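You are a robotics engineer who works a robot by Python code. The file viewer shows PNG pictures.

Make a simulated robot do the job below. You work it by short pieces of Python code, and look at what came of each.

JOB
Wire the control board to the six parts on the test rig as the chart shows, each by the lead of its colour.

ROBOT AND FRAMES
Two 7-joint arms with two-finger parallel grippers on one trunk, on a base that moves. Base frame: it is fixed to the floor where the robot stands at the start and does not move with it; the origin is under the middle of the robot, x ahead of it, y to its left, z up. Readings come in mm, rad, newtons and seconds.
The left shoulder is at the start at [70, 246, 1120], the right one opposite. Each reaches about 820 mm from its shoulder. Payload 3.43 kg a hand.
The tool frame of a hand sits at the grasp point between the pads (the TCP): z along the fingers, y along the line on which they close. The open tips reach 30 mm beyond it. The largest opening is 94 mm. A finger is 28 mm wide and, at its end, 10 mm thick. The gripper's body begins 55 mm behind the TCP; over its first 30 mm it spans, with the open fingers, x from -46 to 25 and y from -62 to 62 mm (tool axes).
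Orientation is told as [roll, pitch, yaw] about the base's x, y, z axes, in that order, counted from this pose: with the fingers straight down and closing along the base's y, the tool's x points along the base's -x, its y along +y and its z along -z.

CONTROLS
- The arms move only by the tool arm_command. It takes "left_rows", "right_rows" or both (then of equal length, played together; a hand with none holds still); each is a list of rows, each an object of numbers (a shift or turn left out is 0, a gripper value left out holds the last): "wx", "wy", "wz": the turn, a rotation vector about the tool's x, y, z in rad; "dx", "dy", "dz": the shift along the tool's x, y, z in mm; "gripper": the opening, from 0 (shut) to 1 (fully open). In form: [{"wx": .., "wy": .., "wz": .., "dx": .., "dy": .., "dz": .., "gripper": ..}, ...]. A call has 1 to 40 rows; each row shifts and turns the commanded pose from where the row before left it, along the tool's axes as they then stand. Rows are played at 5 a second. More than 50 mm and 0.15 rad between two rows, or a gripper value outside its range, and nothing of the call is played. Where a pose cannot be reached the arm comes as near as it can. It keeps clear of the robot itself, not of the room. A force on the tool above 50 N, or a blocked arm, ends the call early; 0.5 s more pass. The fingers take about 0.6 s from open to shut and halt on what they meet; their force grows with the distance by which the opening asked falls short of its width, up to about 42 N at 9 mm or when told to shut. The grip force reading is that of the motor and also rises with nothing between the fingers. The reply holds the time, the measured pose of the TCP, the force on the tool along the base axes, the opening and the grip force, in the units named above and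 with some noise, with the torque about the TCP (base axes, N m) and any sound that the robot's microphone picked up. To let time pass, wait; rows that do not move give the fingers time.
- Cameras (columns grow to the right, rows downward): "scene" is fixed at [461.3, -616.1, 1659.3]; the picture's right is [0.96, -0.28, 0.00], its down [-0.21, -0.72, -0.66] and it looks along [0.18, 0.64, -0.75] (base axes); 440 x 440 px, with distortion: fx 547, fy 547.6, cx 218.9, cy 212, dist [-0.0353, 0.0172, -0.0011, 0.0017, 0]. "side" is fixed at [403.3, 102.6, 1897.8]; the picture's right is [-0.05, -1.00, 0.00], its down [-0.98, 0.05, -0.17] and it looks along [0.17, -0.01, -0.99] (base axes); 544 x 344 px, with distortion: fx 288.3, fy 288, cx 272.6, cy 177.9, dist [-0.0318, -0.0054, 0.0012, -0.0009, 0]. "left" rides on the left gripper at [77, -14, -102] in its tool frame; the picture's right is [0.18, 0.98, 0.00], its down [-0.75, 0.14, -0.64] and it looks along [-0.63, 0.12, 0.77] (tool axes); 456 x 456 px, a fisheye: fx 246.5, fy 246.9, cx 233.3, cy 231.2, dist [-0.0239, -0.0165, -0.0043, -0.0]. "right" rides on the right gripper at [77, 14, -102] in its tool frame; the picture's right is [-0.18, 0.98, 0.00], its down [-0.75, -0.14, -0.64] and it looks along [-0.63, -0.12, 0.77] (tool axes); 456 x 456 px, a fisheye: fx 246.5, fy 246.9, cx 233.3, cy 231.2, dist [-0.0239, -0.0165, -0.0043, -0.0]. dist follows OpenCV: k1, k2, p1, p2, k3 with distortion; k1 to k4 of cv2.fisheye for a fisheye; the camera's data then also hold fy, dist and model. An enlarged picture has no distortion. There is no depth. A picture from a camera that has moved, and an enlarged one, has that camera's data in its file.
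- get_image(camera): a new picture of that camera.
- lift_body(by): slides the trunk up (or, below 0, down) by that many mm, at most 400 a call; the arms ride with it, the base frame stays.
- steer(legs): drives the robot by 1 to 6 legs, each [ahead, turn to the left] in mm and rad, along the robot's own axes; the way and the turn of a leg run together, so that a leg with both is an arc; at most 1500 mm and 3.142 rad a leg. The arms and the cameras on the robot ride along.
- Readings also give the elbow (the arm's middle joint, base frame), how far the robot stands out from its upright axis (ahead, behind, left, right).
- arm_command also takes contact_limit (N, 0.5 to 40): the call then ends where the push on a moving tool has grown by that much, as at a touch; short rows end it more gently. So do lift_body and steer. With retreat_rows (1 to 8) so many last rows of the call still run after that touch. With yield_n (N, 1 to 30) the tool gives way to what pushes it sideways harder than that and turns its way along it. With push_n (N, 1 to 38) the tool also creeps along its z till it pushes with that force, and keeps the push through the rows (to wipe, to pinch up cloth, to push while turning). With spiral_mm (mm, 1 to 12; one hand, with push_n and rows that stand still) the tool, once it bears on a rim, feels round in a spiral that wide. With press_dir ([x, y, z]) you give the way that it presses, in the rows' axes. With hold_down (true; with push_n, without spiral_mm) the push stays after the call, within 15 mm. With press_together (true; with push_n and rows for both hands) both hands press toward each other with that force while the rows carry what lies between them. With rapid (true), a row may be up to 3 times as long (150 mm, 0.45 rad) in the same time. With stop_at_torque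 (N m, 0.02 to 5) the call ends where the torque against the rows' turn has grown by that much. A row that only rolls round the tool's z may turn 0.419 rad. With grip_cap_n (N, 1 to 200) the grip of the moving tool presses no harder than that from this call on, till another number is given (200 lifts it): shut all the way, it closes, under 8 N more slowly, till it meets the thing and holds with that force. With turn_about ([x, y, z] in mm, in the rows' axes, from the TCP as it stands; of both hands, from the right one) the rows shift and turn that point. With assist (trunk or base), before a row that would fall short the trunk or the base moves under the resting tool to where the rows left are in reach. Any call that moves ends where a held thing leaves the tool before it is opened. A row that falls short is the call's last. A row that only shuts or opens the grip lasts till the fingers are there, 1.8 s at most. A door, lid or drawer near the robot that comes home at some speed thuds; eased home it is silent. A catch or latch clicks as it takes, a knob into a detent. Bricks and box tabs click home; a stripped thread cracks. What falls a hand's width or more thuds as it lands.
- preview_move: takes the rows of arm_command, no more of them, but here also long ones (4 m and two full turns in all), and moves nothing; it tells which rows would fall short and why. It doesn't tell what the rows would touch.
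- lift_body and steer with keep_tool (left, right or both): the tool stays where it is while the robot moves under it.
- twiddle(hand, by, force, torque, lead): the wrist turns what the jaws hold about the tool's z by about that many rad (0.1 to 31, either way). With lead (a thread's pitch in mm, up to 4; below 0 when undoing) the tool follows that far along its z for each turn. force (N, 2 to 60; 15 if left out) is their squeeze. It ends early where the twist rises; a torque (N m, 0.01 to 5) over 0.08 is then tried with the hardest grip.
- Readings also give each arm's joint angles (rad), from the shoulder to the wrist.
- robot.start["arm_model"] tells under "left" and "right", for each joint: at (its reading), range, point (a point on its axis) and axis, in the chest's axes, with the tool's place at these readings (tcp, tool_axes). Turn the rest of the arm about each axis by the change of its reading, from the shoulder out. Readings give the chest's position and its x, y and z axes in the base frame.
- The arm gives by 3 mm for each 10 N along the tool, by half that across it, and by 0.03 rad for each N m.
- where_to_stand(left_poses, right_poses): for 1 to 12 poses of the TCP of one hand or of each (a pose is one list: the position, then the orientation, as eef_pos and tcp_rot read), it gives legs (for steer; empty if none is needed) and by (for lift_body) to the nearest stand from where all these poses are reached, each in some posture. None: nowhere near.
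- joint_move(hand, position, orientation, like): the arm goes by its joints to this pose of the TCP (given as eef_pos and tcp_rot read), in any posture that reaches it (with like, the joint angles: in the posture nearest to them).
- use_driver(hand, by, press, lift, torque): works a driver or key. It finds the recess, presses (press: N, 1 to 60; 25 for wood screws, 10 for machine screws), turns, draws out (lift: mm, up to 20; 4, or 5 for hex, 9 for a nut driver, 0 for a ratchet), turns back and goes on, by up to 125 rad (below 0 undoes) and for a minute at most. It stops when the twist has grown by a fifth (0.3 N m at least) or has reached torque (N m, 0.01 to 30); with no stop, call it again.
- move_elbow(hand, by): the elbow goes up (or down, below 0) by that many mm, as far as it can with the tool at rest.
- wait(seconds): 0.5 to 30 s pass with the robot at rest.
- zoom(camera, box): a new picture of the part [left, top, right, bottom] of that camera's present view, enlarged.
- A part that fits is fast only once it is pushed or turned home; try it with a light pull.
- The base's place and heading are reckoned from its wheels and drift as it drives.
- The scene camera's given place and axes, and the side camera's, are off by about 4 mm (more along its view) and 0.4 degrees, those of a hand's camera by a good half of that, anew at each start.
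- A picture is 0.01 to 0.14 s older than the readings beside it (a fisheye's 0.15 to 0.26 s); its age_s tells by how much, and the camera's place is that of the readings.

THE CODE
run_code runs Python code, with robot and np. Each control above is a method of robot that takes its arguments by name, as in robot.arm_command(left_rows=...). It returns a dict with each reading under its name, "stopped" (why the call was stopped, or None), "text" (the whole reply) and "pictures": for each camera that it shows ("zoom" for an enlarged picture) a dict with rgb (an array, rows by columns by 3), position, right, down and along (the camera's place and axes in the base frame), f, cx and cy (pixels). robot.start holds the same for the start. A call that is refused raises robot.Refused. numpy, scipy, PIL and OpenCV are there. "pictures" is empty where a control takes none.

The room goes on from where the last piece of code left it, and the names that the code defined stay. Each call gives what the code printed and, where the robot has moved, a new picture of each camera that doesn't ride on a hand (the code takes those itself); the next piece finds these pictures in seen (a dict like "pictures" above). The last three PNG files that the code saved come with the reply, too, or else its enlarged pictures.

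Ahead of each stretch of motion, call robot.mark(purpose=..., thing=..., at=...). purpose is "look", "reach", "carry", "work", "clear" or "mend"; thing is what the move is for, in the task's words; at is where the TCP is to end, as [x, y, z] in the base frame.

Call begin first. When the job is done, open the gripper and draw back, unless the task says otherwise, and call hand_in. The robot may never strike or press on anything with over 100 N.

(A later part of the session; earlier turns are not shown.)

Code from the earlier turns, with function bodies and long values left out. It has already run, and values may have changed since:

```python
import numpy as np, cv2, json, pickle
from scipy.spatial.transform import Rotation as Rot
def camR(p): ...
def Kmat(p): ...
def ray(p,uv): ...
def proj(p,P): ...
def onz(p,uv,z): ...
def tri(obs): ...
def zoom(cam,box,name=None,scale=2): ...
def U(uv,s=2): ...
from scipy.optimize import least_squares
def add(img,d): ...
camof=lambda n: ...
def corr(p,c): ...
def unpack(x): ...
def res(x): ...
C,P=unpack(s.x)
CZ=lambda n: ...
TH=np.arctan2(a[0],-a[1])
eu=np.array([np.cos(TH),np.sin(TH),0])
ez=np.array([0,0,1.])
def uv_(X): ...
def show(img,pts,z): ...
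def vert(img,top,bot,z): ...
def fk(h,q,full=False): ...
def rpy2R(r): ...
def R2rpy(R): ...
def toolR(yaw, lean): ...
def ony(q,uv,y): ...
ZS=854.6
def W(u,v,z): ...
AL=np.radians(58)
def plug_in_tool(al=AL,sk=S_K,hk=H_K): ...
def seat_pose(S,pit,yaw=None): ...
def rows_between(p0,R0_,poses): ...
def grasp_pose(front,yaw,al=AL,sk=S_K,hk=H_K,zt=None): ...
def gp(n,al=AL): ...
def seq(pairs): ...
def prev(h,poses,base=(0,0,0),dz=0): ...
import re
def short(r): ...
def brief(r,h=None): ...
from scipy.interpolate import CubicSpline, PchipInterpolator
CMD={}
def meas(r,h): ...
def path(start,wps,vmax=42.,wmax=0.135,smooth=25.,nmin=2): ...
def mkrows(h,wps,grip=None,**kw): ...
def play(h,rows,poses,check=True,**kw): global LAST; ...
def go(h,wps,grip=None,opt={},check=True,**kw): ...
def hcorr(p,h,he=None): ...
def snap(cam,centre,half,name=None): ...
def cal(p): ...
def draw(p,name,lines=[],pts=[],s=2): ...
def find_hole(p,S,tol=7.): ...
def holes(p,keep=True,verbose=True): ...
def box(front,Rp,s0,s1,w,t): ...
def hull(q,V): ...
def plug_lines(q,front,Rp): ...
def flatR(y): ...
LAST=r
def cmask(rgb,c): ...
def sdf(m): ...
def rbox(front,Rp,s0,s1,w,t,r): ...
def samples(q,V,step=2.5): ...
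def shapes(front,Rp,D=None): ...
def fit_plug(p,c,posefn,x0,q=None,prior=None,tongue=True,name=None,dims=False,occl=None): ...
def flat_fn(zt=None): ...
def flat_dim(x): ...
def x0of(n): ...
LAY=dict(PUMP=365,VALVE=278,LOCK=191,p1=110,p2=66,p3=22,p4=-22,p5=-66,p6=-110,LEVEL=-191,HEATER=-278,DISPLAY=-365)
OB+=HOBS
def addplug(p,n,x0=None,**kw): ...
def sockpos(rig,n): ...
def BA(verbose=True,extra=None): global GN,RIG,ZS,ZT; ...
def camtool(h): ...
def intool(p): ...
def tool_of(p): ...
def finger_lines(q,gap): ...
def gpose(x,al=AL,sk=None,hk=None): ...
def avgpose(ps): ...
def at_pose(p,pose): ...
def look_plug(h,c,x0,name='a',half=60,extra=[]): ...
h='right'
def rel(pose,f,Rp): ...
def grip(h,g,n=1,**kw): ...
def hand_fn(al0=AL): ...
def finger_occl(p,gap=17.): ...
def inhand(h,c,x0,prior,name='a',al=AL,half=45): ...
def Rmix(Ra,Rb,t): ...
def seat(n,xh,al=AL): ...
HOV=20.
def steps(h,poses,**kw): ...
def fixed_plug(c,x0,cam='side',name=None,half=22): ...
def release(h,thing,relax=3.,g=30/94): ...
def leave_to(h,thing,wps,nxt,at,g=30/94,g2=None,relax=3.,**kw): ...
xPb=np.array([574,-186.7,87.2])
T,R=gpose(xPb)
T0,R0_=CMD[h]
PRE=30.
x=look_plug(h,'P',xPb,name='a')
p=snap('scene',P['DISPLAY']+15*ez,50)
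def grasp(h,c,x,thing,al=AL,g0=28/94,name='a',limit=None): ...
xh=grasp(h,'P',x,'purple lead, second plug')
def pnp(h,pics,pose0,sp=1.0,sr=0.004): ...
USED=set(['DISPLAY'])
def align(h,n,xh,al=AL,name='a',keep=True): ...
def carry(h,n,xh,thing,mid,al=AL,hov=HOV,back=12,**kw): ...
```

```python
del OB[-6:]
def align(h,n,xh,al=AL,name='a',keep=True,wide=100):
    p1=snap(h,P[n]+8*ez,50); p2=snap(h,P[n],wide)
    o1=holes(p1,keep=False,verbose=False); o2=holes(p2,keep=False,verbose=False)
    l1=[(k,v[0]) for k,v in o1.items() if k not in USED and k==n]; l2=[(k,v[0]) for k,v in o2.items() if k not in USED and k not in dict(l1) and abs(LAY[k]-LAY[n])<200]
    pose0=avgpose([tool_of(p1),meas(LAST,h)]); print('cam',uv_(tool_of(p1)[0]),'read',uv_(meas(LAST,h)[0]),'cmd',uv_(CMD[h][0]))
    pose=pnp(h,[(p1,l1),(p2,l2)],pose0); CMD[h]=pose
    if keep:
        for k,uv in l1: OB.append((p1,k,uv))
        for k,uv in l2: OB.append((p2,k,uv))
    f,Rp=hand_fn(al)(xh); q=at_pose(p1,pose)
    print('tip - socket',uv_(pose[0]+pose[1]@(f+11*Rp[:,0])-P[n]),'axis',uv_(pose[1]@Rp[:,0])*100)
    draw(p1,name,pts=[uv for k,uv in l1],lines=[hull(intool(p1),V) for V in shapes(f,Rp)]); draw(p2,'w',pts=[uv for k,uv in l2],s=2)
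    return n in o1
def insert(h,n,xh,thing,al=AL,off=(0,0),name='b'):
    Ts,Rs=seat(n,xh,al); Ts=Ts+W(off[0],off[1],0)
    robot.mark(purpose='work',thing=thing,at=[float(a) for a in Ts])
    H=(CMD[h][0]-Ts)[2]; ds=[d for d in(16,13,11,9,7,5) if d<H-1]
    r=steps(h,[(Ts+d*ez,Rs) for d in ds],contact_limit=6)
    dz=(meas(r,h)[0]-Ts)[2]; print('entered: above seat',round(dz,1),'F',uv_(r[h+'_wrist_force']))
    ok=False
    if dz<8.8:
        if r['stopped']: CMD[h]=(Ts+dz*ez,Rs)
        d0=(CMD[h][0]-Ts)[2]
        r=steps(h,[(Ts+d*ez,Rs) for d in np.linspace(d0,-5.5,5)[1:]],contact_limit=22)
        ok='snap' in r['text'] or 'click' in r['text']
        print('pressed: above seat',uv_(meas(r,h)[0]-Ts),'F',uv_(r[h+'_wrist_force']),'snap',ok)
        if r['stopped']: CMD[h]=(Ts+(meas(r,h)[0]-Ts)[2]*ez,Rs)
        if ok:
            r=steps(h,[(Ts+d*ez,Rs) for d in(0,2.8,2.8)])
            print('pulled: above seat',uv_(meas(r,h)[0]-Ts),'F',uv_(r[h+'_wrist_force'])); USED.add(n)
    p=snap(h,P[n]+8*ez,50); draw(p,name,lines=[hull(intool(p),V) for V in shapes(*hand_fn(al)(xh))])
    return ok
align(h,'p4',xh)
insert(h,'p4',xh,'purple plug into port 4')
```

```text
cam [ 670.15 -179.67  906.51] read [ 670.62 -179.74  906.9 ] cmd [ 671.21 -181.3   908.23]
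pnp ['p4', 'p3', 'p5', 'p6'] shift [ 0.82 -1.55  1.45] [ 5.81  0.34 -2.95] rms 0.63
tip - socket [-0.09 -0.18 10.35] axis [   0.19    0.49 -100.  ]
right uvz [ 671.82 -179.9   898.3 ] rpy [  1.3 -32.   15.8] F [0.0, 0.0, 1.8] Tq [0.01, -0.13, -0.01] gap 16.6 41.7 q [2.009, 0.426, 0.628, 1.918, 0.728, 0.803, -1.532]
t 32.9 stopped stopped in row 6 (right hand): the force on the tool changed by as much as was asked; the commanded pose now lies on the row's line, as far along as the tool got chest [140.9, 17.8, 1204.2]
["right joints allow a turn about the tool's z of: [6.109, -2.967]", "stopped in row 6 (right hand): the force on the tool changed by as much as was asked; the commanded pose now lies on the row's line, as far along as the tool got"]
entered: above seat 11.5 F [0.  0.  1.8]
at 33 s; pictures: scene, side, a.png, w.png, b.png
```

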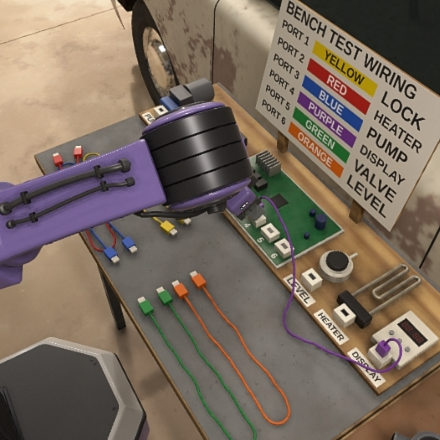

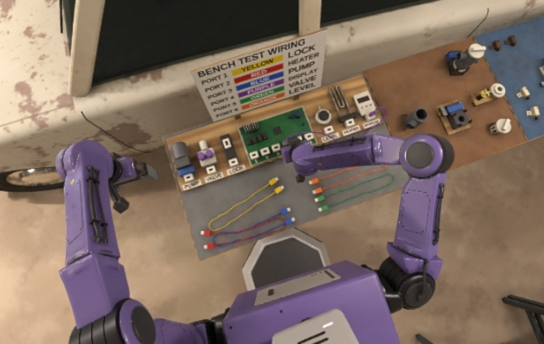

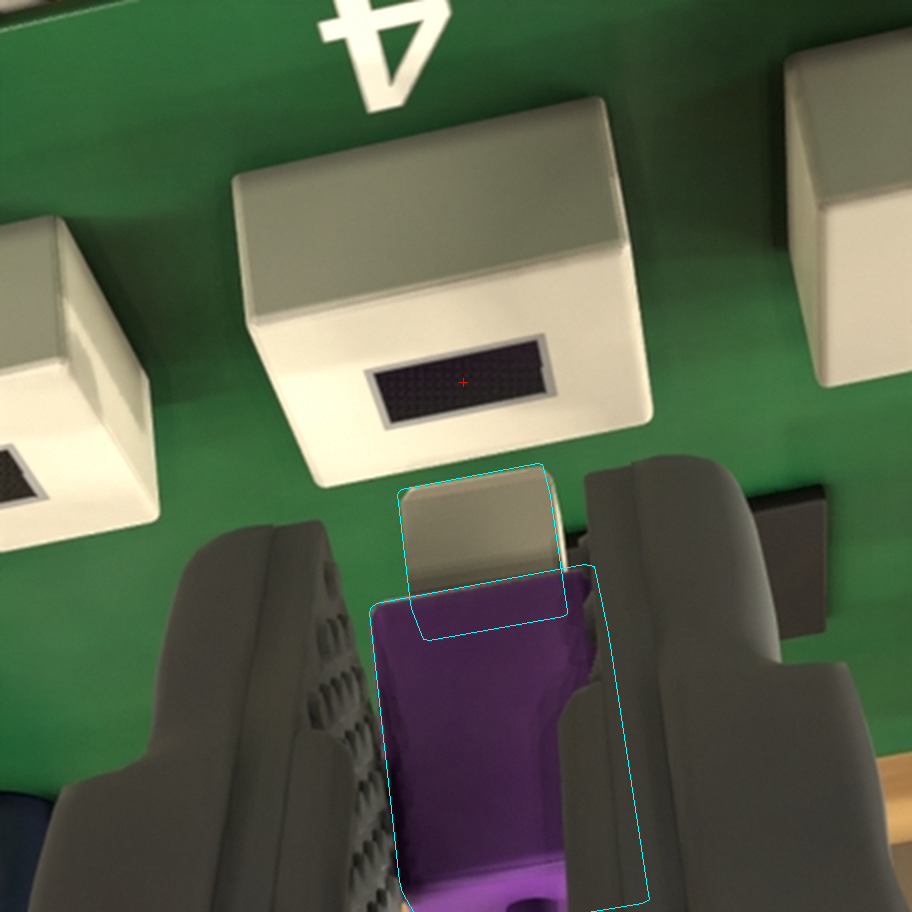

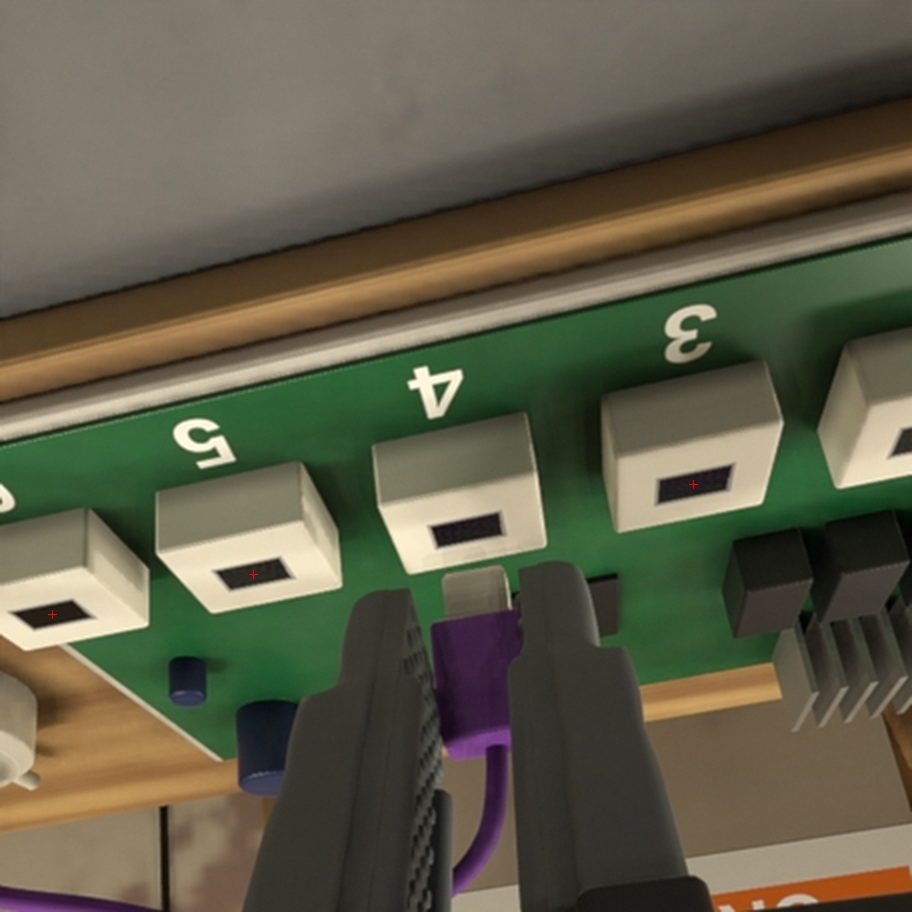

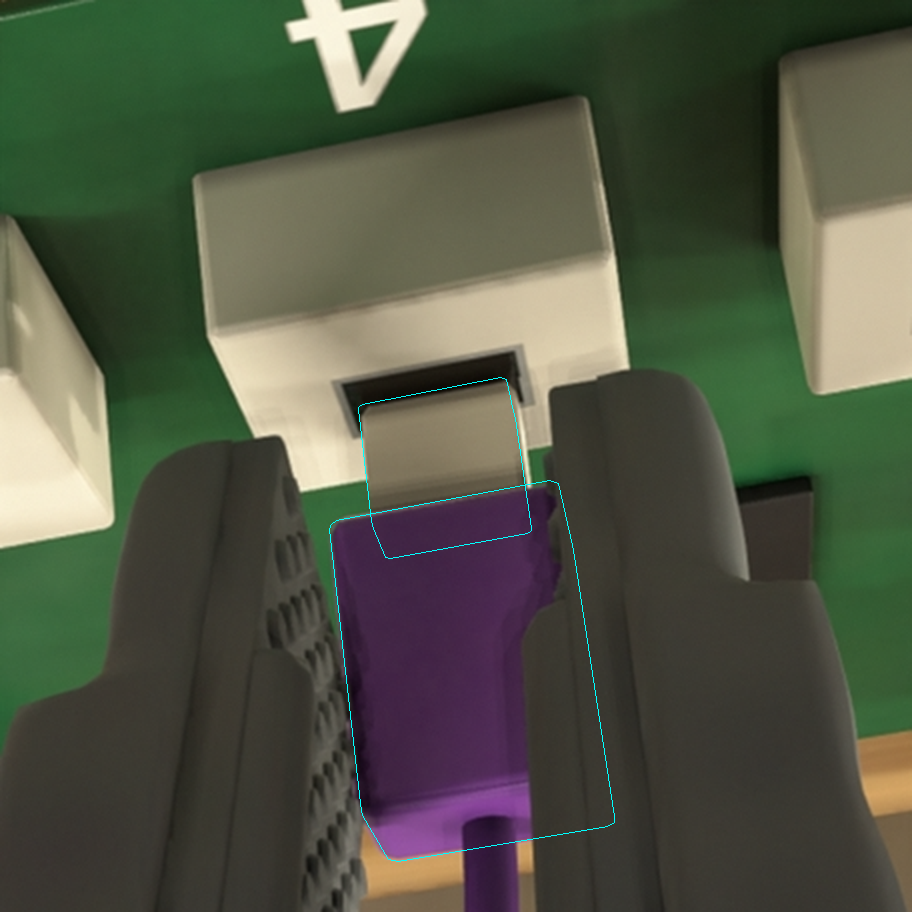

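```python
p1=snap(h,P['p4']+8*ez,50); p2=snap(h,P['p4'],100); o2=holes(p2,keep=False,verbose=False)
l2=[(k,v[0]) for k,v in o2.items() if k!='p4']
pose=pnp(h,[(p2,l2)],avgpose([tool_of(p1),meas(LAST,h)])); q=at_pose(p1,pose)
f,Rp=hand_fn()(xh); print('model tip - socket',uv_(pose[0]+pose[1]@(f+11*Rp[:,0])-P['p4']))
for z in(0,-0.6):
    print(z,'hole front edge',uv_(onz(q,U([(342,384),(515,352)]),ZS+z)-P['p4']).ravel(),'tongue tip edge',uv_(onz(q,U([(372,404),(503,379)]),ZS+z)-P['p4']).ravel())
p=snap(h,P['p4']+2*ez,22); draw(p,'a')
p=snap('scene',P['p4']+8*ez,37); draw(p,'b',pts=[proj(cal(p),P['p4'])])
```

```text
pnp ['p3', 'p5'] shift [ 1.6  -0.1  -0.38] [-0.44 -0.92  0.72] rms 0.32
model tip - socket [ 2.5  -0.09 -0.16]
0 hole front edge [-3.47 -6.47  0.   -3.27  6.83  0.  ] tongue tip edge [ 0.03 -4.82  0.    0.06  5.47  0.  ]
-0.6 hole front edge [-2.54 -6.6  -0.6  -2.34  6.79 -0.6 ] tongue tip edge [ 0.98 -4.94 -0.6   1.01  5.42 -0.6 ]
at 33 s; pictures: a.png, b.png
```

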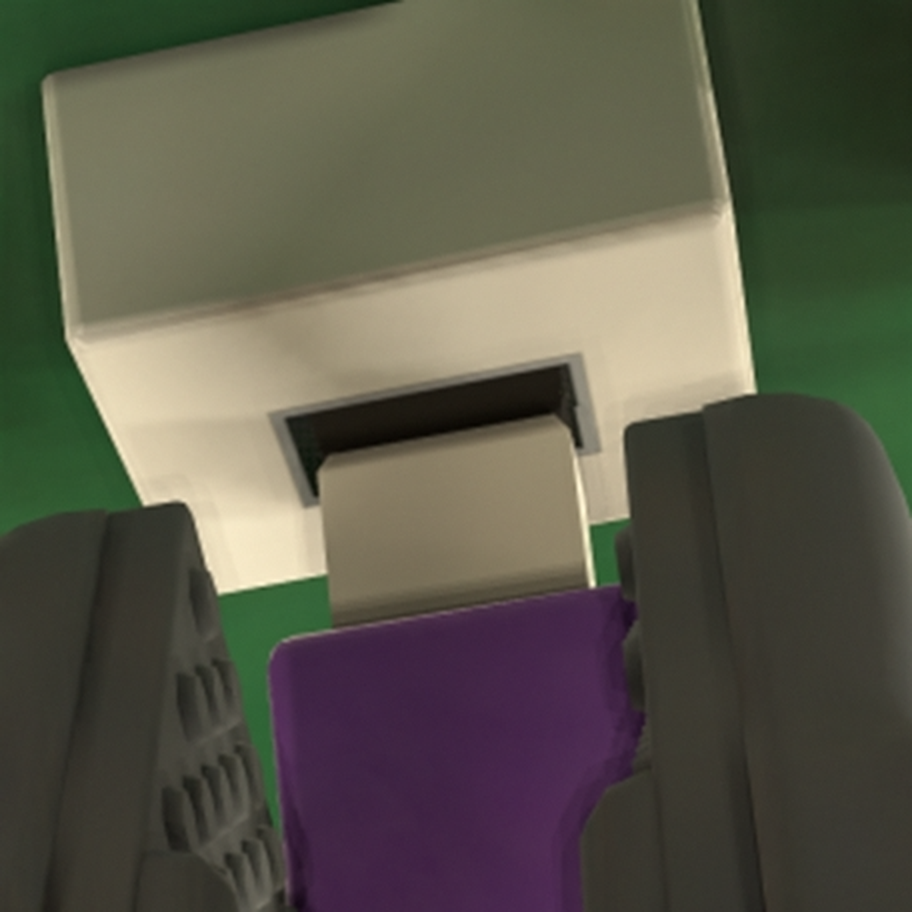

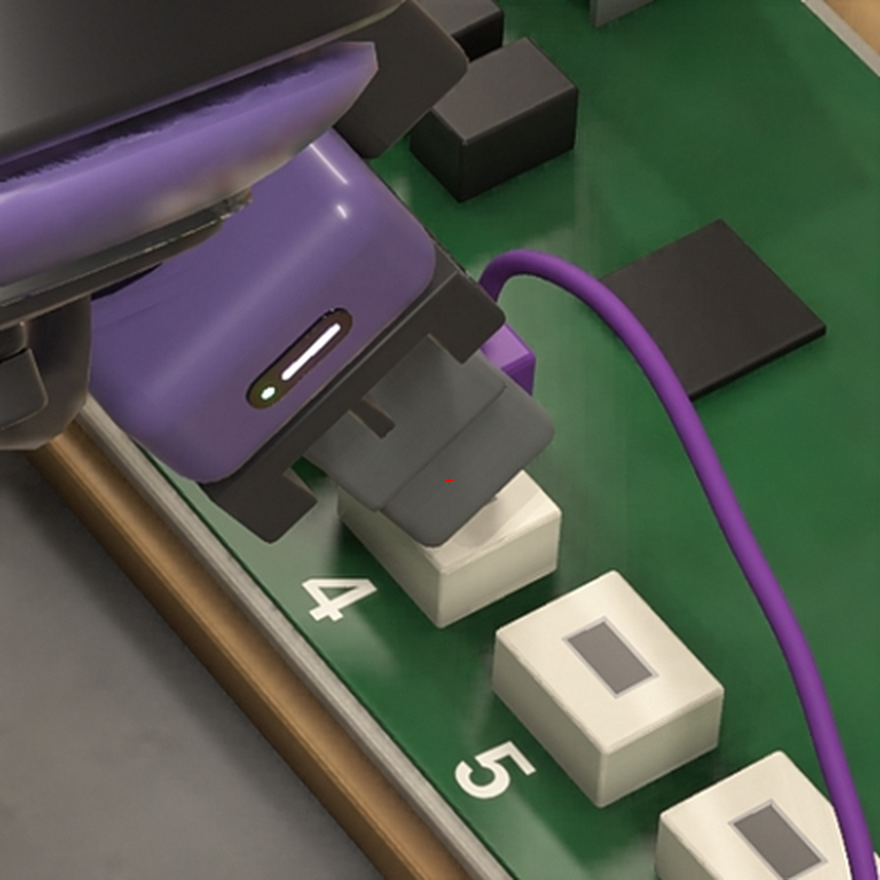

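```python
def insert(h,n,xh,thing,al=AL,off=(0,0),name='b',pre=[]):
    Ts,Rs=seat(n,xh,al); Ts=Ts+W(off[0],off[1],0)
    robot.mark(purpose='work',thing=thing,at=[float(a) for a in Ts])
    H=(CMD[h][0]-Ts)[2]; ds=list(pre)+[d for d in(16,13,11,9,7,5) if d<H-1]
    r=steps(h,[(Ts+d*ez,Rs) for d in ds],contact_limit=6)
    dz=(meas(r,h)[0]-Ts)[2]; print('entered: above seat',round(dz,1),'F',uv_(r[h+'_wrist_force']))
    ok=False
    if dz<8.8:
        if r['stopped']: CMD[h]=(Ts+dz*ez,Rs)
        d0=(CMD[h][0]-Ts)[2]
        r=steps(h,[(Ts+d*ez,Rs) for d in np.linspace(d0,-5.5,5)[1:]],contact_limit=22)
        ok='snap' in r['text'] or 'click' in r['text']
        print('pressed: above seat',uv_(meas(r,h)[0]-Ts),'F',uv_(r[h+'_wrist_force']),'snap',ok)
        if r['stopped']: CMD[h]=(Ts+(meas(r,h)[0]-Ts)[2]*ez,Rs)
        if ok:
            # relieve the push and pull with about 4 N
            Fz=r[h+'_wrist_force'][2]; up=float(np.clip(Fz*0.45+2.3,2.5,10)); T1=CMD[h][0]
            r=steps(h,[(T1+d*ez,Rs) for d in(up*.65,up,up)])
            print('pulled: above seat',uv_(meas(r,h)[0]-Ts),'F',uv_(r[h+'_wrist_force'])); USED.add(n)
    p=snap(h,P[n]+8*ez,50); draw(p,name,lines=[hull(intool(p),V) for V in shapes(*hand_fn(al)(xh))])
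    return ok
CMD[h]=pose
insert(h,'p4',xh,'purple plug into port 4',pre=[11.2])
```

```text
right uvz [ 668.66 -180.72  893.2 ] rpy [  1.3 -32.   15.7] F [0.4, 1.5, 3.7] Tq [0.07, -0.13, 0.0] gap 16.6 42.3 q [1.998, 0.422, 0.627, 1.92, 0.707, 0.812, -1.511]
t 34.1 stopped None chest [140.9, 17.9, 1204.3]
["right joints allow a turn about the tool's z of: [6.109, -2.967]"]
entered: above seat 6.4 F [0.81 1.32 3.7 ]
right uvz [ 667.42 -179.62  886.8 ] rpy [  1.1 -32.8  15.6] F [3.0, -0.7, 13.9] Tq [0.0, -0.36, -0.02] gap 16.6 42.2 q [1.976, 0.414, 0.625, 1.911, 0.665, 0.82, -1.482]
t 35.3 stopped None chest [139.8, 18.9, 1203.8]
["right joints allow a turn about the tool's z of: [5.934, -2.793]", 'heard: snap']
pressed: above seat [-3.96  1.22 -0.04] F [ 2.67 -1.53 13.9 ] snap True
right uvz [ 670.06 -179.16  887.1 ] rpy [  1.2 -31.7  15.5] F [2.6, 1.2, -3.5] Tq [-0.01, -0.07, -0.01] gap 16.6 41.9 q [1.986, 0.41, 0.625, 1.911, 0.705, 0.812, -1.503]
t 36.0 stopped None chest [141.6, 17.9, 1204.5]
["right joints allow a turn about the tool's z of: [6.109, -2.967]"]
pulled: above seat [-1.31  1.68  0.26] F [ 2.83  0.4  -3.5 ]
at 36 s; pictures: scene, side, b.png
```

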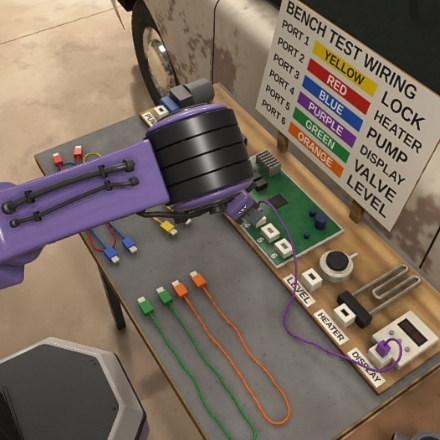

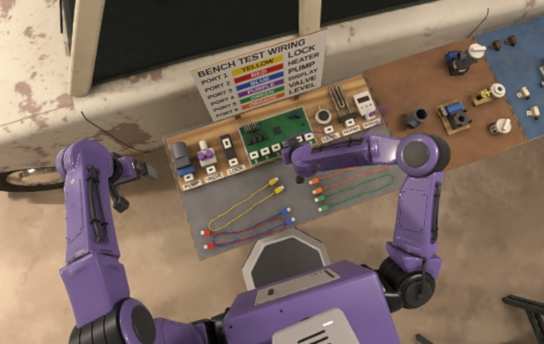

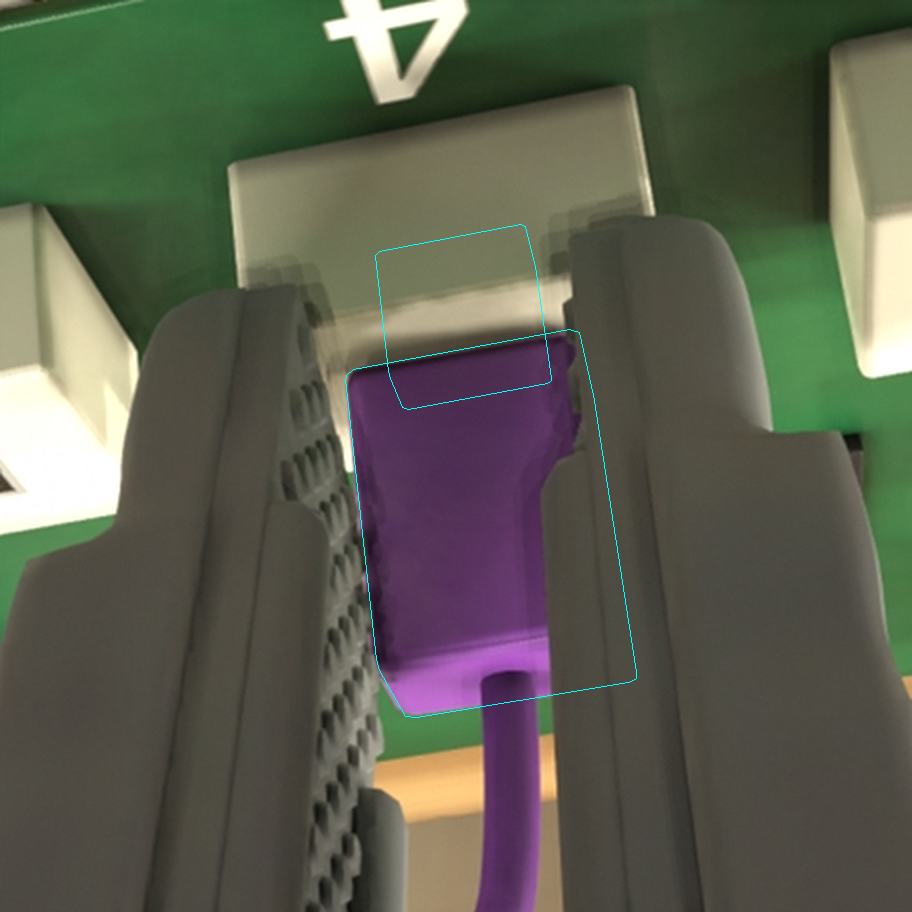

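```python
def hole_pics(h,ns,half=32):
    out=[]
    for n in ns:
        full=robot.get_image(camera=h)['pictures'][h]; full['cam']=h; c=proj(cal(full),P[n])
        if not(20<c[0]<436 and 20<c[1]<436): continue
        p=snap(h,P[n],half); f=find_hole(p,P[n])
        if f is not None and 6.6<f[2][0]<9.4 and 12.6<f[2][1]<15.2: out.append((p,[(n,f[0])]))
        else: print('no hole',n,None if f is None else f[2])
    return out
pics=hole_pics(h,['p1','p2','p3','p5','p6','LEVEL','LOCK'])
p1=pics[0][0]; pose0=avgpose([tool_of(p1),meas(LAST,h)]); print('cam',uv_(tool_of(p1)[0]),'read',uv_(meas(LAST,h)[0]))
pose=pnp(h,pics,pose0); f,Rp=hand_fn()(xh); print('model front - socket',uv_(pose[0]+pose[1]@f-P['p4']),uv_(pose[1]@Rp[:,0])*100)
for p,o in pics: OB.append((p,o[0][0],o[0][1]))
BA()
pose=pnp(h,pics,pose0); print('model front - socket',uv_(pose[0]+pose[1]@f-P['p4']),uv_(pose[1]@Rp[:,0])*100)
xh2=inhand(h,'P',xh,[2,1,.05,.15,1,.3])
```

```text
cam [ 670.42 -178.89  887.73] read [ 670.06 -179.16  887.1 ]
pnp ['p1', 'p2', 'p3', 'p5', 'p6', 'LEVEL'] shift [ 1.35 -1.83 -0.6 ] [-0.66 -0.49  0.23] rms 0.29
model front - socket [ 0.08 -0.24 -0.12] [  -0.4    -0.34 -100.  ]
rms 0.3383543980551098 rig [ 692.88 -158.31  854.72] -0.1457164745235968 +- [0.8  0.81 0.83 1.74] zt 820.7295316342597 odo [-1.78  0.94 -2.59]
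scene [-4.9  -2.94 -1.54 -4.16  5.65 -1.01] +- [2.75 1.2  1.59 1.08 3.05 1.77]
side [ 3.28 -3.78 -0.61 -2.35 -1.43 -3.42] +- [3.73 2.46 1.42 2.12 3.58 1.81]
left [ 0.27 -0.85  0.91 -1.56  0.    4.2 ] +- [0.89 1.07 1.11 2.31 1.77 1.92]
right [-1.73 -0.61  0.59 -0.42 -0.69  0.83] +- [0.81 0.8  0.87 1.84 1.59 1.54]
left [ 425.7  313.4 1182.6] [-0.16 -0.22 -0.29  0.11  0.18 -0.94]
left [ 476.9  424.6 1266.8] [ 0.07  0.3   0.06  0.85 -0.34  0.01]
right [ 280.7  -32.7 1208.6] [ 0.07  0.28  0.31  2.18 -1.21  0.  ]
right [ 422.    55.  1294.3] [-0.45  0.22 -0.09 -0.13  1.58  0.96]
right [575.6   0.9 934.4] [ 0.39 -0.63 -1.02 -1.27  0.5   0.33]
right [575.7  -1.3 952.9] [ 0.19 -0.18  1.26  3.94 -0.4  -2.41]
right [ 672.6  -74.2 1014.9] [ 0.44  0.15  0.36  1.02  0.22 -0.43]
right [ 673.9  -73.4 1016.3] [-0.54  0.17 -0.42 -1.23  0.26  5.04]
pnp ['p1', 'p2', 'p3', 'p5', 'p6', 'LEVEL'] shift [ 0.32 -0.61 -0.8 ] [-1.88 -0.43  0.32] rms 0.28
model front - socket [-0.32  0.42  0.28] [  -0.44   -0.45 -100.  ]
in hand [-3.38  0.91  0.27 16.4   3.57 -0.04] 0.11 0.73
at 36 s; pictures: a.png
```

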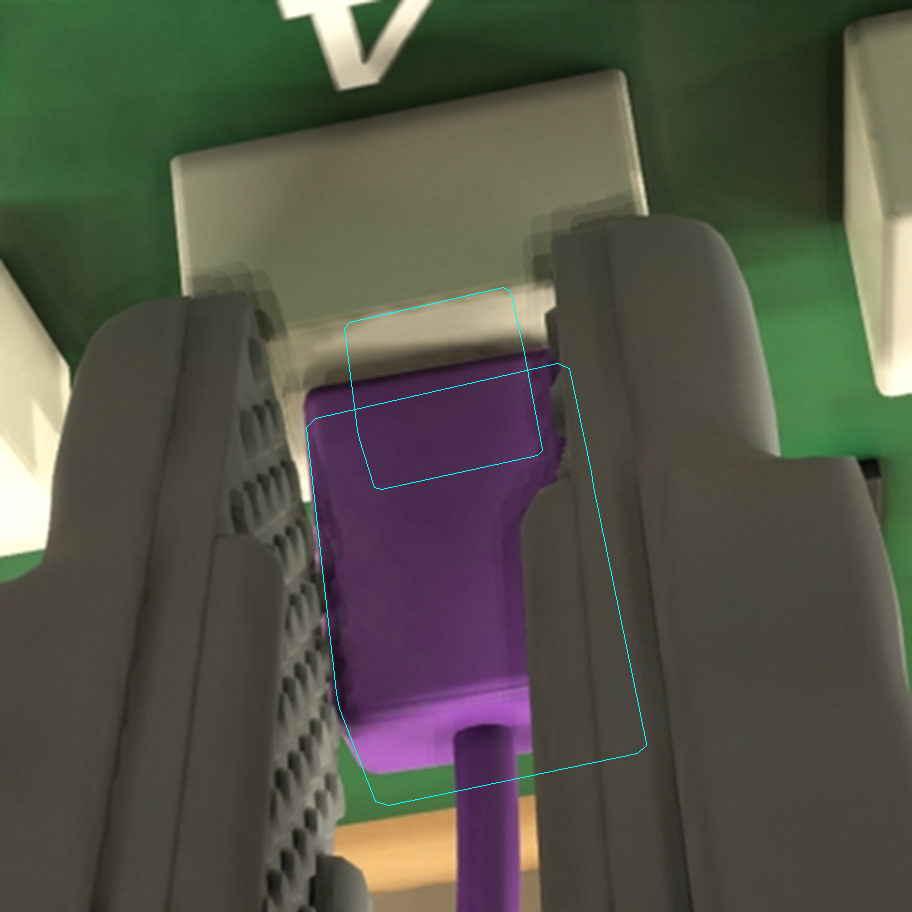

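```python
def go(h,wps,grip=None,opt={},check=True,still=0,**kw):
    rows,poses=mkrows(h,wps,grip,**kw); rows+=[{} if False else dict(dx=0.)]*still
    r=play(h,rows,poses,check,**opt); brief(r,h)
    m=meas(r,h); print('rows',len(rows),'err',uv_(m[0]-wps[-1][0]),np.degrees(Rot.from_matrix(m[1]@wps[-1][1].T).as_rotvec()))
    return r
def brief(r,h=None):
    for hh in ([h] if h else ['left','right']):
        print(hh,'uvz',uv_(r[hh+'_eef_pos']),'rpy',np.degrees(r[hh+'_tcp_rot']).round(1),'F',uv_(r[hh+'_wrist_force']).round(1),'gap',r[hh+'_finger_gap'],r[hh+'_finger_force'],'q',np.round(r[hh+'_joint angles'],2),'t',r['time_s'],'chest z',r['chest position'][2])
    extra=[l for l in r['text'].split('\n') if not re.match(r'(left_|right_|time_s|trunk travel|robot x|stands out|chest |right joints|left joints)',l)]
    if extra: print(extra)
CMD[h]=(CMD[h][0]+W(-1,1,0),CMD[h][1])
xO=fixed_plug('O',[529,-221,89],'scene'); T,R=gpose(xO); T0,R0_=CMD[h]
r=leave_to(h,'purple plug in port 4',[(W(610,-195,930),Rmix(R0_,R,0.15)),(T+W(5,0,55),Rmix(R0_,R,0.93)),(T+PRE*ez,R)],'orange lead, first plug',T,relax=2.3,still=1)
x=look_plug(h,'O',xO,name='a')
p=snap('scene',P['LEVEL']+15*ez,100); draw(p,'b')
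p=snap('side',P['LEVEL']-50*eu,70); draw(p,'c')
```

```text
scene plug [ 528.07 -221.23   89.2 ] 0.11 0.9
right uvz [ 524.81 -252.3   879.4 ] rpy [ -0.6  58.  -74.7] F [-1.  -0.4  0. ] gap 29.5 0.0 q [ 1.6   1.28  0.87  1.88  2.5   0.88 -2.17] t 41.2 chest z 1202.8
rows 19 err [-2.82  0.45  0.3 ] [-0.04  0.3  -0.08]
plug [ 526.64 -221.3    89.07] 0.27 0.73
at 41 s; pictures: scene, side, a.png, b.png, c.png
```

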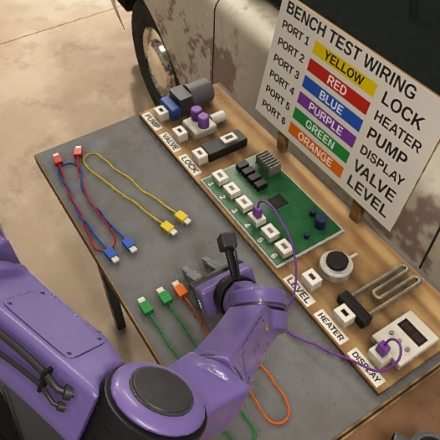

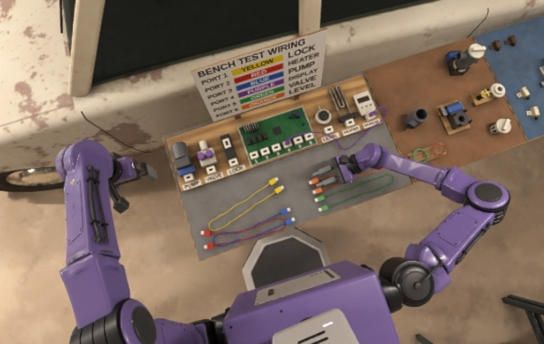

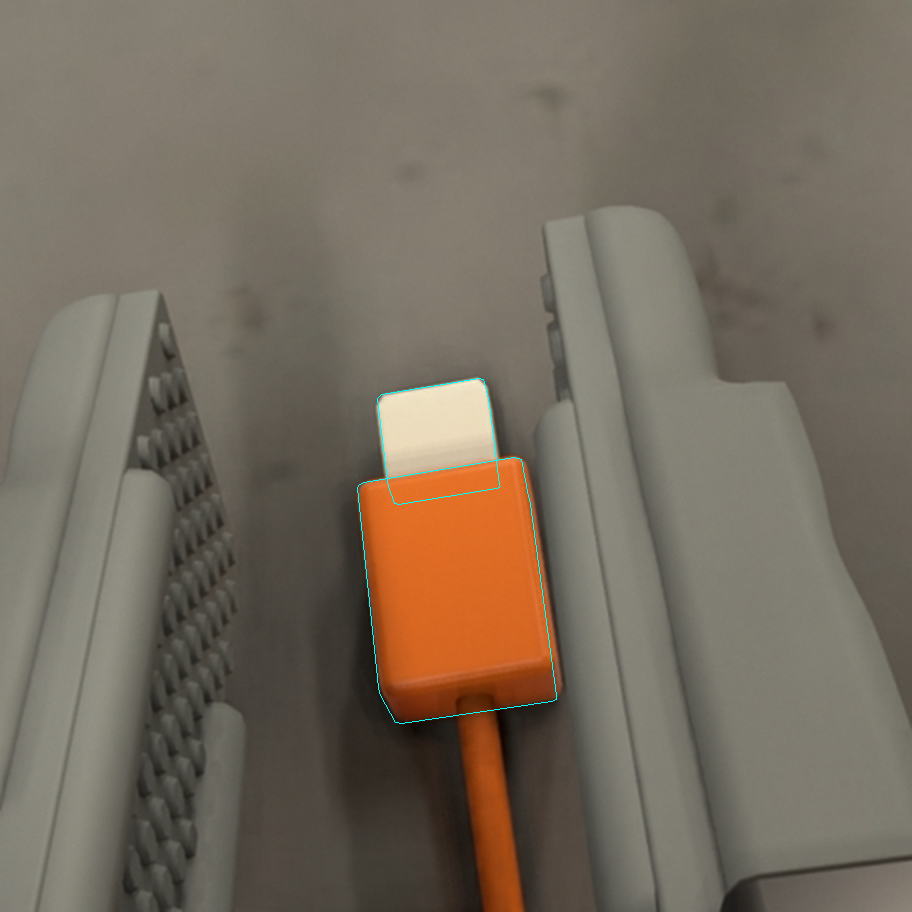

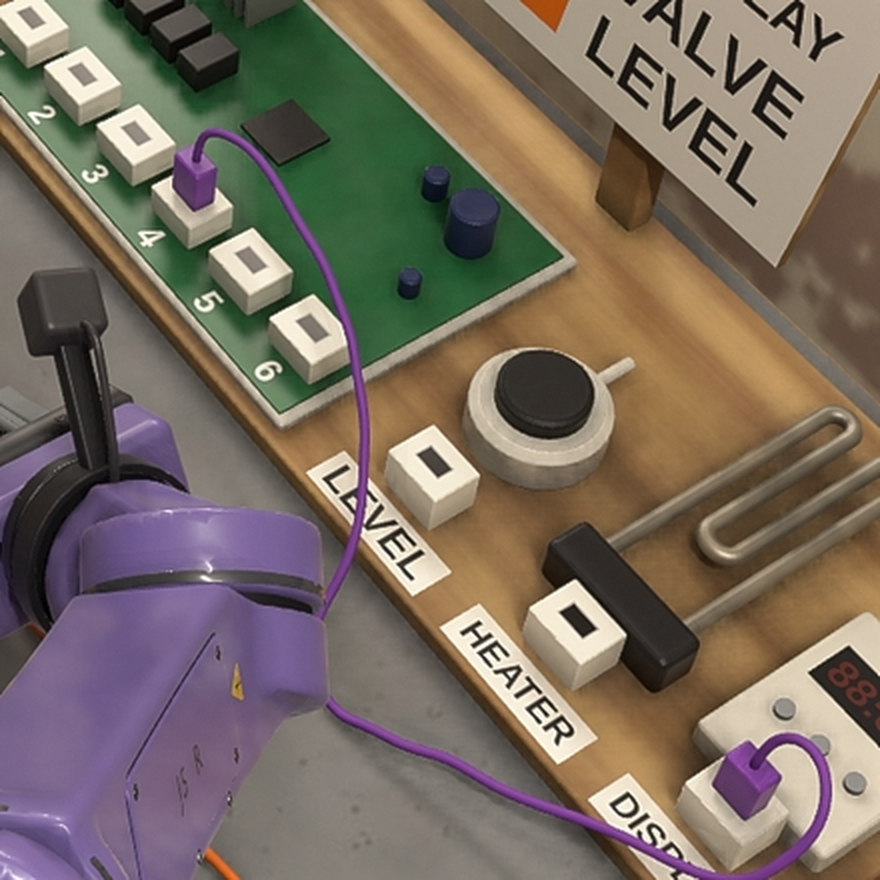

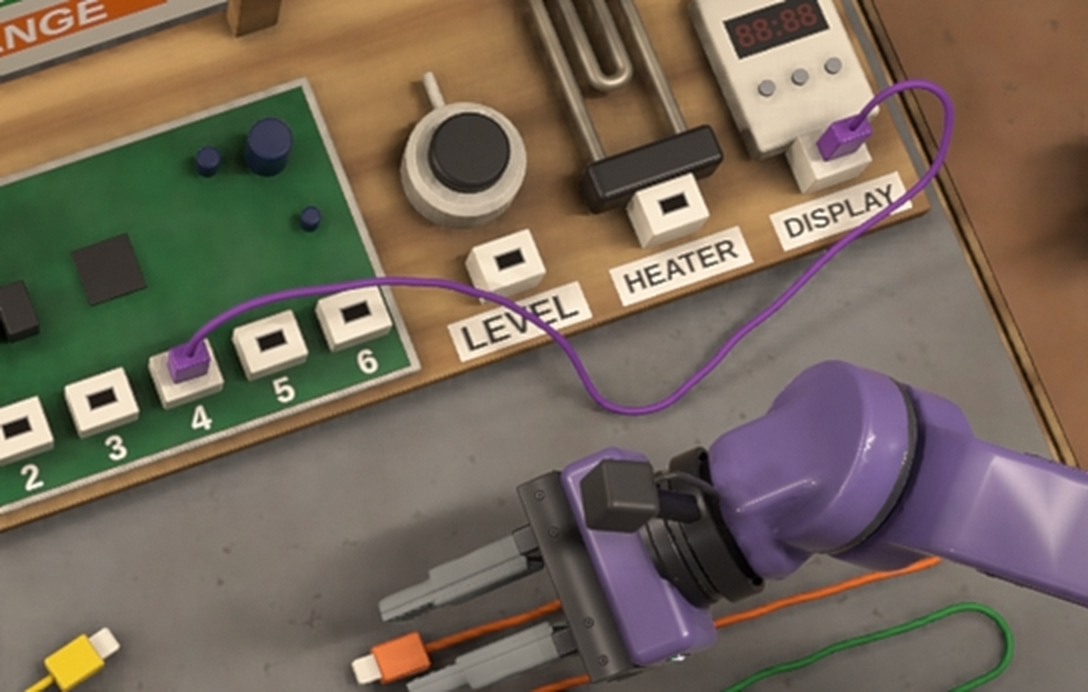

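```python
def curve_pts(pts,step=3.):
    pts=np.array(pts,float); s=np.r_[0,np.cumsum(np.linalg.norm(np.diff(pts,axis=0),axis=1))]
    return CubicSpline(s,pts)(np.arange(0,s[-1],step))
def match3d(pa,A,pb,B):
    qa,qb=cal(pa),cal(pb); Bd=ray(qb,U(curve_pts(B,1.))); out=[]
    for a in A:
        d=ray(qa,U(a)); n=np.cross(d,Bd); dist=((qb['position']-qa['position'])@n.T)/np.linalg.norm(n,axis=1)
        k=np.nonzero(np.sign(dist[1:])!=np.sign(dist[:-1]))[0]; c=[]
        for i in k:
            t=np.linalg.lstsq(np.c_[d,-Bd[i]],qb['position']-qa['position'],rcond=None)[0]; X=qa['position']+t[0]*d
            if 812<X[2]<1150: c.append(uv_(X).round(0))
        print(a,c)
pb=snap('scene',P['LEVEL']+15*ez,100); pa=snap('side',P['LEVEL']-50*eu,70)
match3d(pa,[(205,330),(240,303),(290,293),(340,286),(390,282),(450,287),(510,303),(560,340),(600,398),(650,408),(720,362),(790,292)],pb,[(198,155),(212,133),(245,142),(275,180),(310,245),(340,305),(358,380),(364,460),(355,545),(327,612),(315,670),(332,705),(380,735),(450,762),(520,798),(620,835)])
```

```text
(205, 330) [array([ 696., -188.,  901.])]
(240, 303) [array([ 700., -207.,  908.])]
(290, 293) [array([ 697., -230.,  909.])]
(340, 286) [array([ 697., -257.,  894.]), array([ 714., -271.,  831.])]
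(390, 282) [array([ 691., -280.,  893.]), array([ 693., -282.,  883.])]
(450, 287) [array([ 662., -287.,  958.]), array([ 680., -307.,  888.])]
(510, 303) [array([ 629., -288., 1029.]), array([ 665., -333.,  881.])]
(560, 340) [array([ 603., -295., 1049.]), array([ 646., -359.,  851.])]
(600, 398) [array([ 617., -375.,  825.])]
(650, 408) [array([ 602., -391.,  840.]), array([ 605., -398.,  822.])]
(720, 362) [array([ 597., -402.,  921.]), array([ 613., -435.,  835.])]
(790, 292) [array([ 577., -359., 1118.]), array([ 595., -397., 1030.]), array([ 634., -480.,  840.])]
at 41 s; pictures: 325_zoom.png, 327_zoom.png
```

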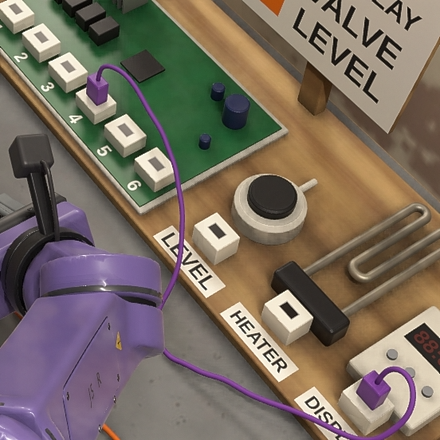

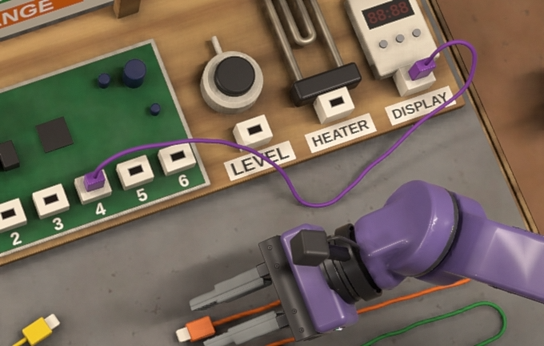

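```python
xh=grasp(h,'O',x,'orange lead, first plug',name='b')
assert LAST[h+'_finger_gap']>14 and abs(xh[0])<3
def carry(h,n,xh,thing,mid,al=AL,hov=HOV,last=(-6,0,20),**kw):
    Ts,Rs=seat(n,xh,al); T0,R0_=CMD[h]
    robot.mark(purpose='carry',thing=thing,at=[float(a) for a in Ts])
    wps=[(p,Rmix(R0_,Rs,t)) for p,t in mid(T0,Ts)]+[(Ts+W(last[0],last[1],hov+last[2]),Rs),(Ts+hov*ez,Rs)]
    return go(h,wps,still=2,**kw)
def align(h,n,xh,al=AL,name='a',keep=True):
    near=[k for k in LAY if k not in USED and abs(LAY[k]-LAY[n])<180]
    pics=hole_pics(h,near); p1=snap(h,P[n]+8*ez,50)
    pose0=avgpose([tool_of(p1),meas(LAST,h)]); print('cam',uv_(tool_of(p1)[0]),'read',uv_(meas(LAST,h)[0]),'cmd',uv_(CMD[h][0]))
    pose=pnp(h,pics,pose0); CMD[h]=pose
    if keep:
        for p,o in pics: OB.append((p,o[0][0],o[0][1]))
    f,Rp=hand_fn(al)(xh); q=at_pose(p1,pose)
    print('tip - socket',uv_(pose[0]+pose[1]@(f+11*Rp[:,0])-P[n]),'axis',uv_(pose[1]@Rp[:,0])*100)
    draw(p1,name,pts=[proj(q,P[n])],lines=[hull(intool(p1),V) for V in shapes(f,Rp)])
    return n in [o[0][0] for p,o in pics]
r=carry(h,'LEVEL',xh,'orange lead, plug for LEVEL',lambda T0,Ts:[(T0+W(8,-6,55),0.12),(Ts+W(-40,10,72),0.85)],last=(3,0,42))
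align(h,'LEVEL',xh)
draw(robot.get_image(camera=h)['pictures'][h],'c')
```

```text
right uvz [ 526.41 -253.92  849.5 ] rpy [ -0.6  58.  -74.7] F [-0.1 -0.1  1.7] gap 16.9 42.0 q [ 1.49  1.22  0.9   1.8   2.58  0.86 -2.27] t 43.1 chest z 1202.8
z [849.6 849.5 849.1] dn -0.3
lean err 0.01
in hand [ 1.23  1.33 -0.3   0.    0.29 -0.03] 0.12 0.95
right uvz [ 669.55 -348.    908.3 ] rpy [ -0.1 -31.9  16.5] F [-0.7 -0.1 -0.8] gap 16.9 42.1 q [ 2.02  1.02  0.62  1.95  0.75  0.76 -2.12] t 47.4 chest z 1206.3
rows 21 err [-0.17  0.09  0.82] [-0.35 -0.02 -0.01]
cam [ 670.19 -347.54  908.43] read [ 669.55 -348.    908.3 ] cmd [ 669.72 -348.08  907.48]
pnp ['p5', 'p6', 'LEVEL', 'HEATER'] shift [ 0.98  0.05 -1.25] [-0.6  -0.58  2.17] rms 0.33
tip - socket [1.06 0.13 8.61] axis [  -0.15   -0.61 -100.  ]
at 47 s; pictures: scene, side, b.png, a.png, c.png
```

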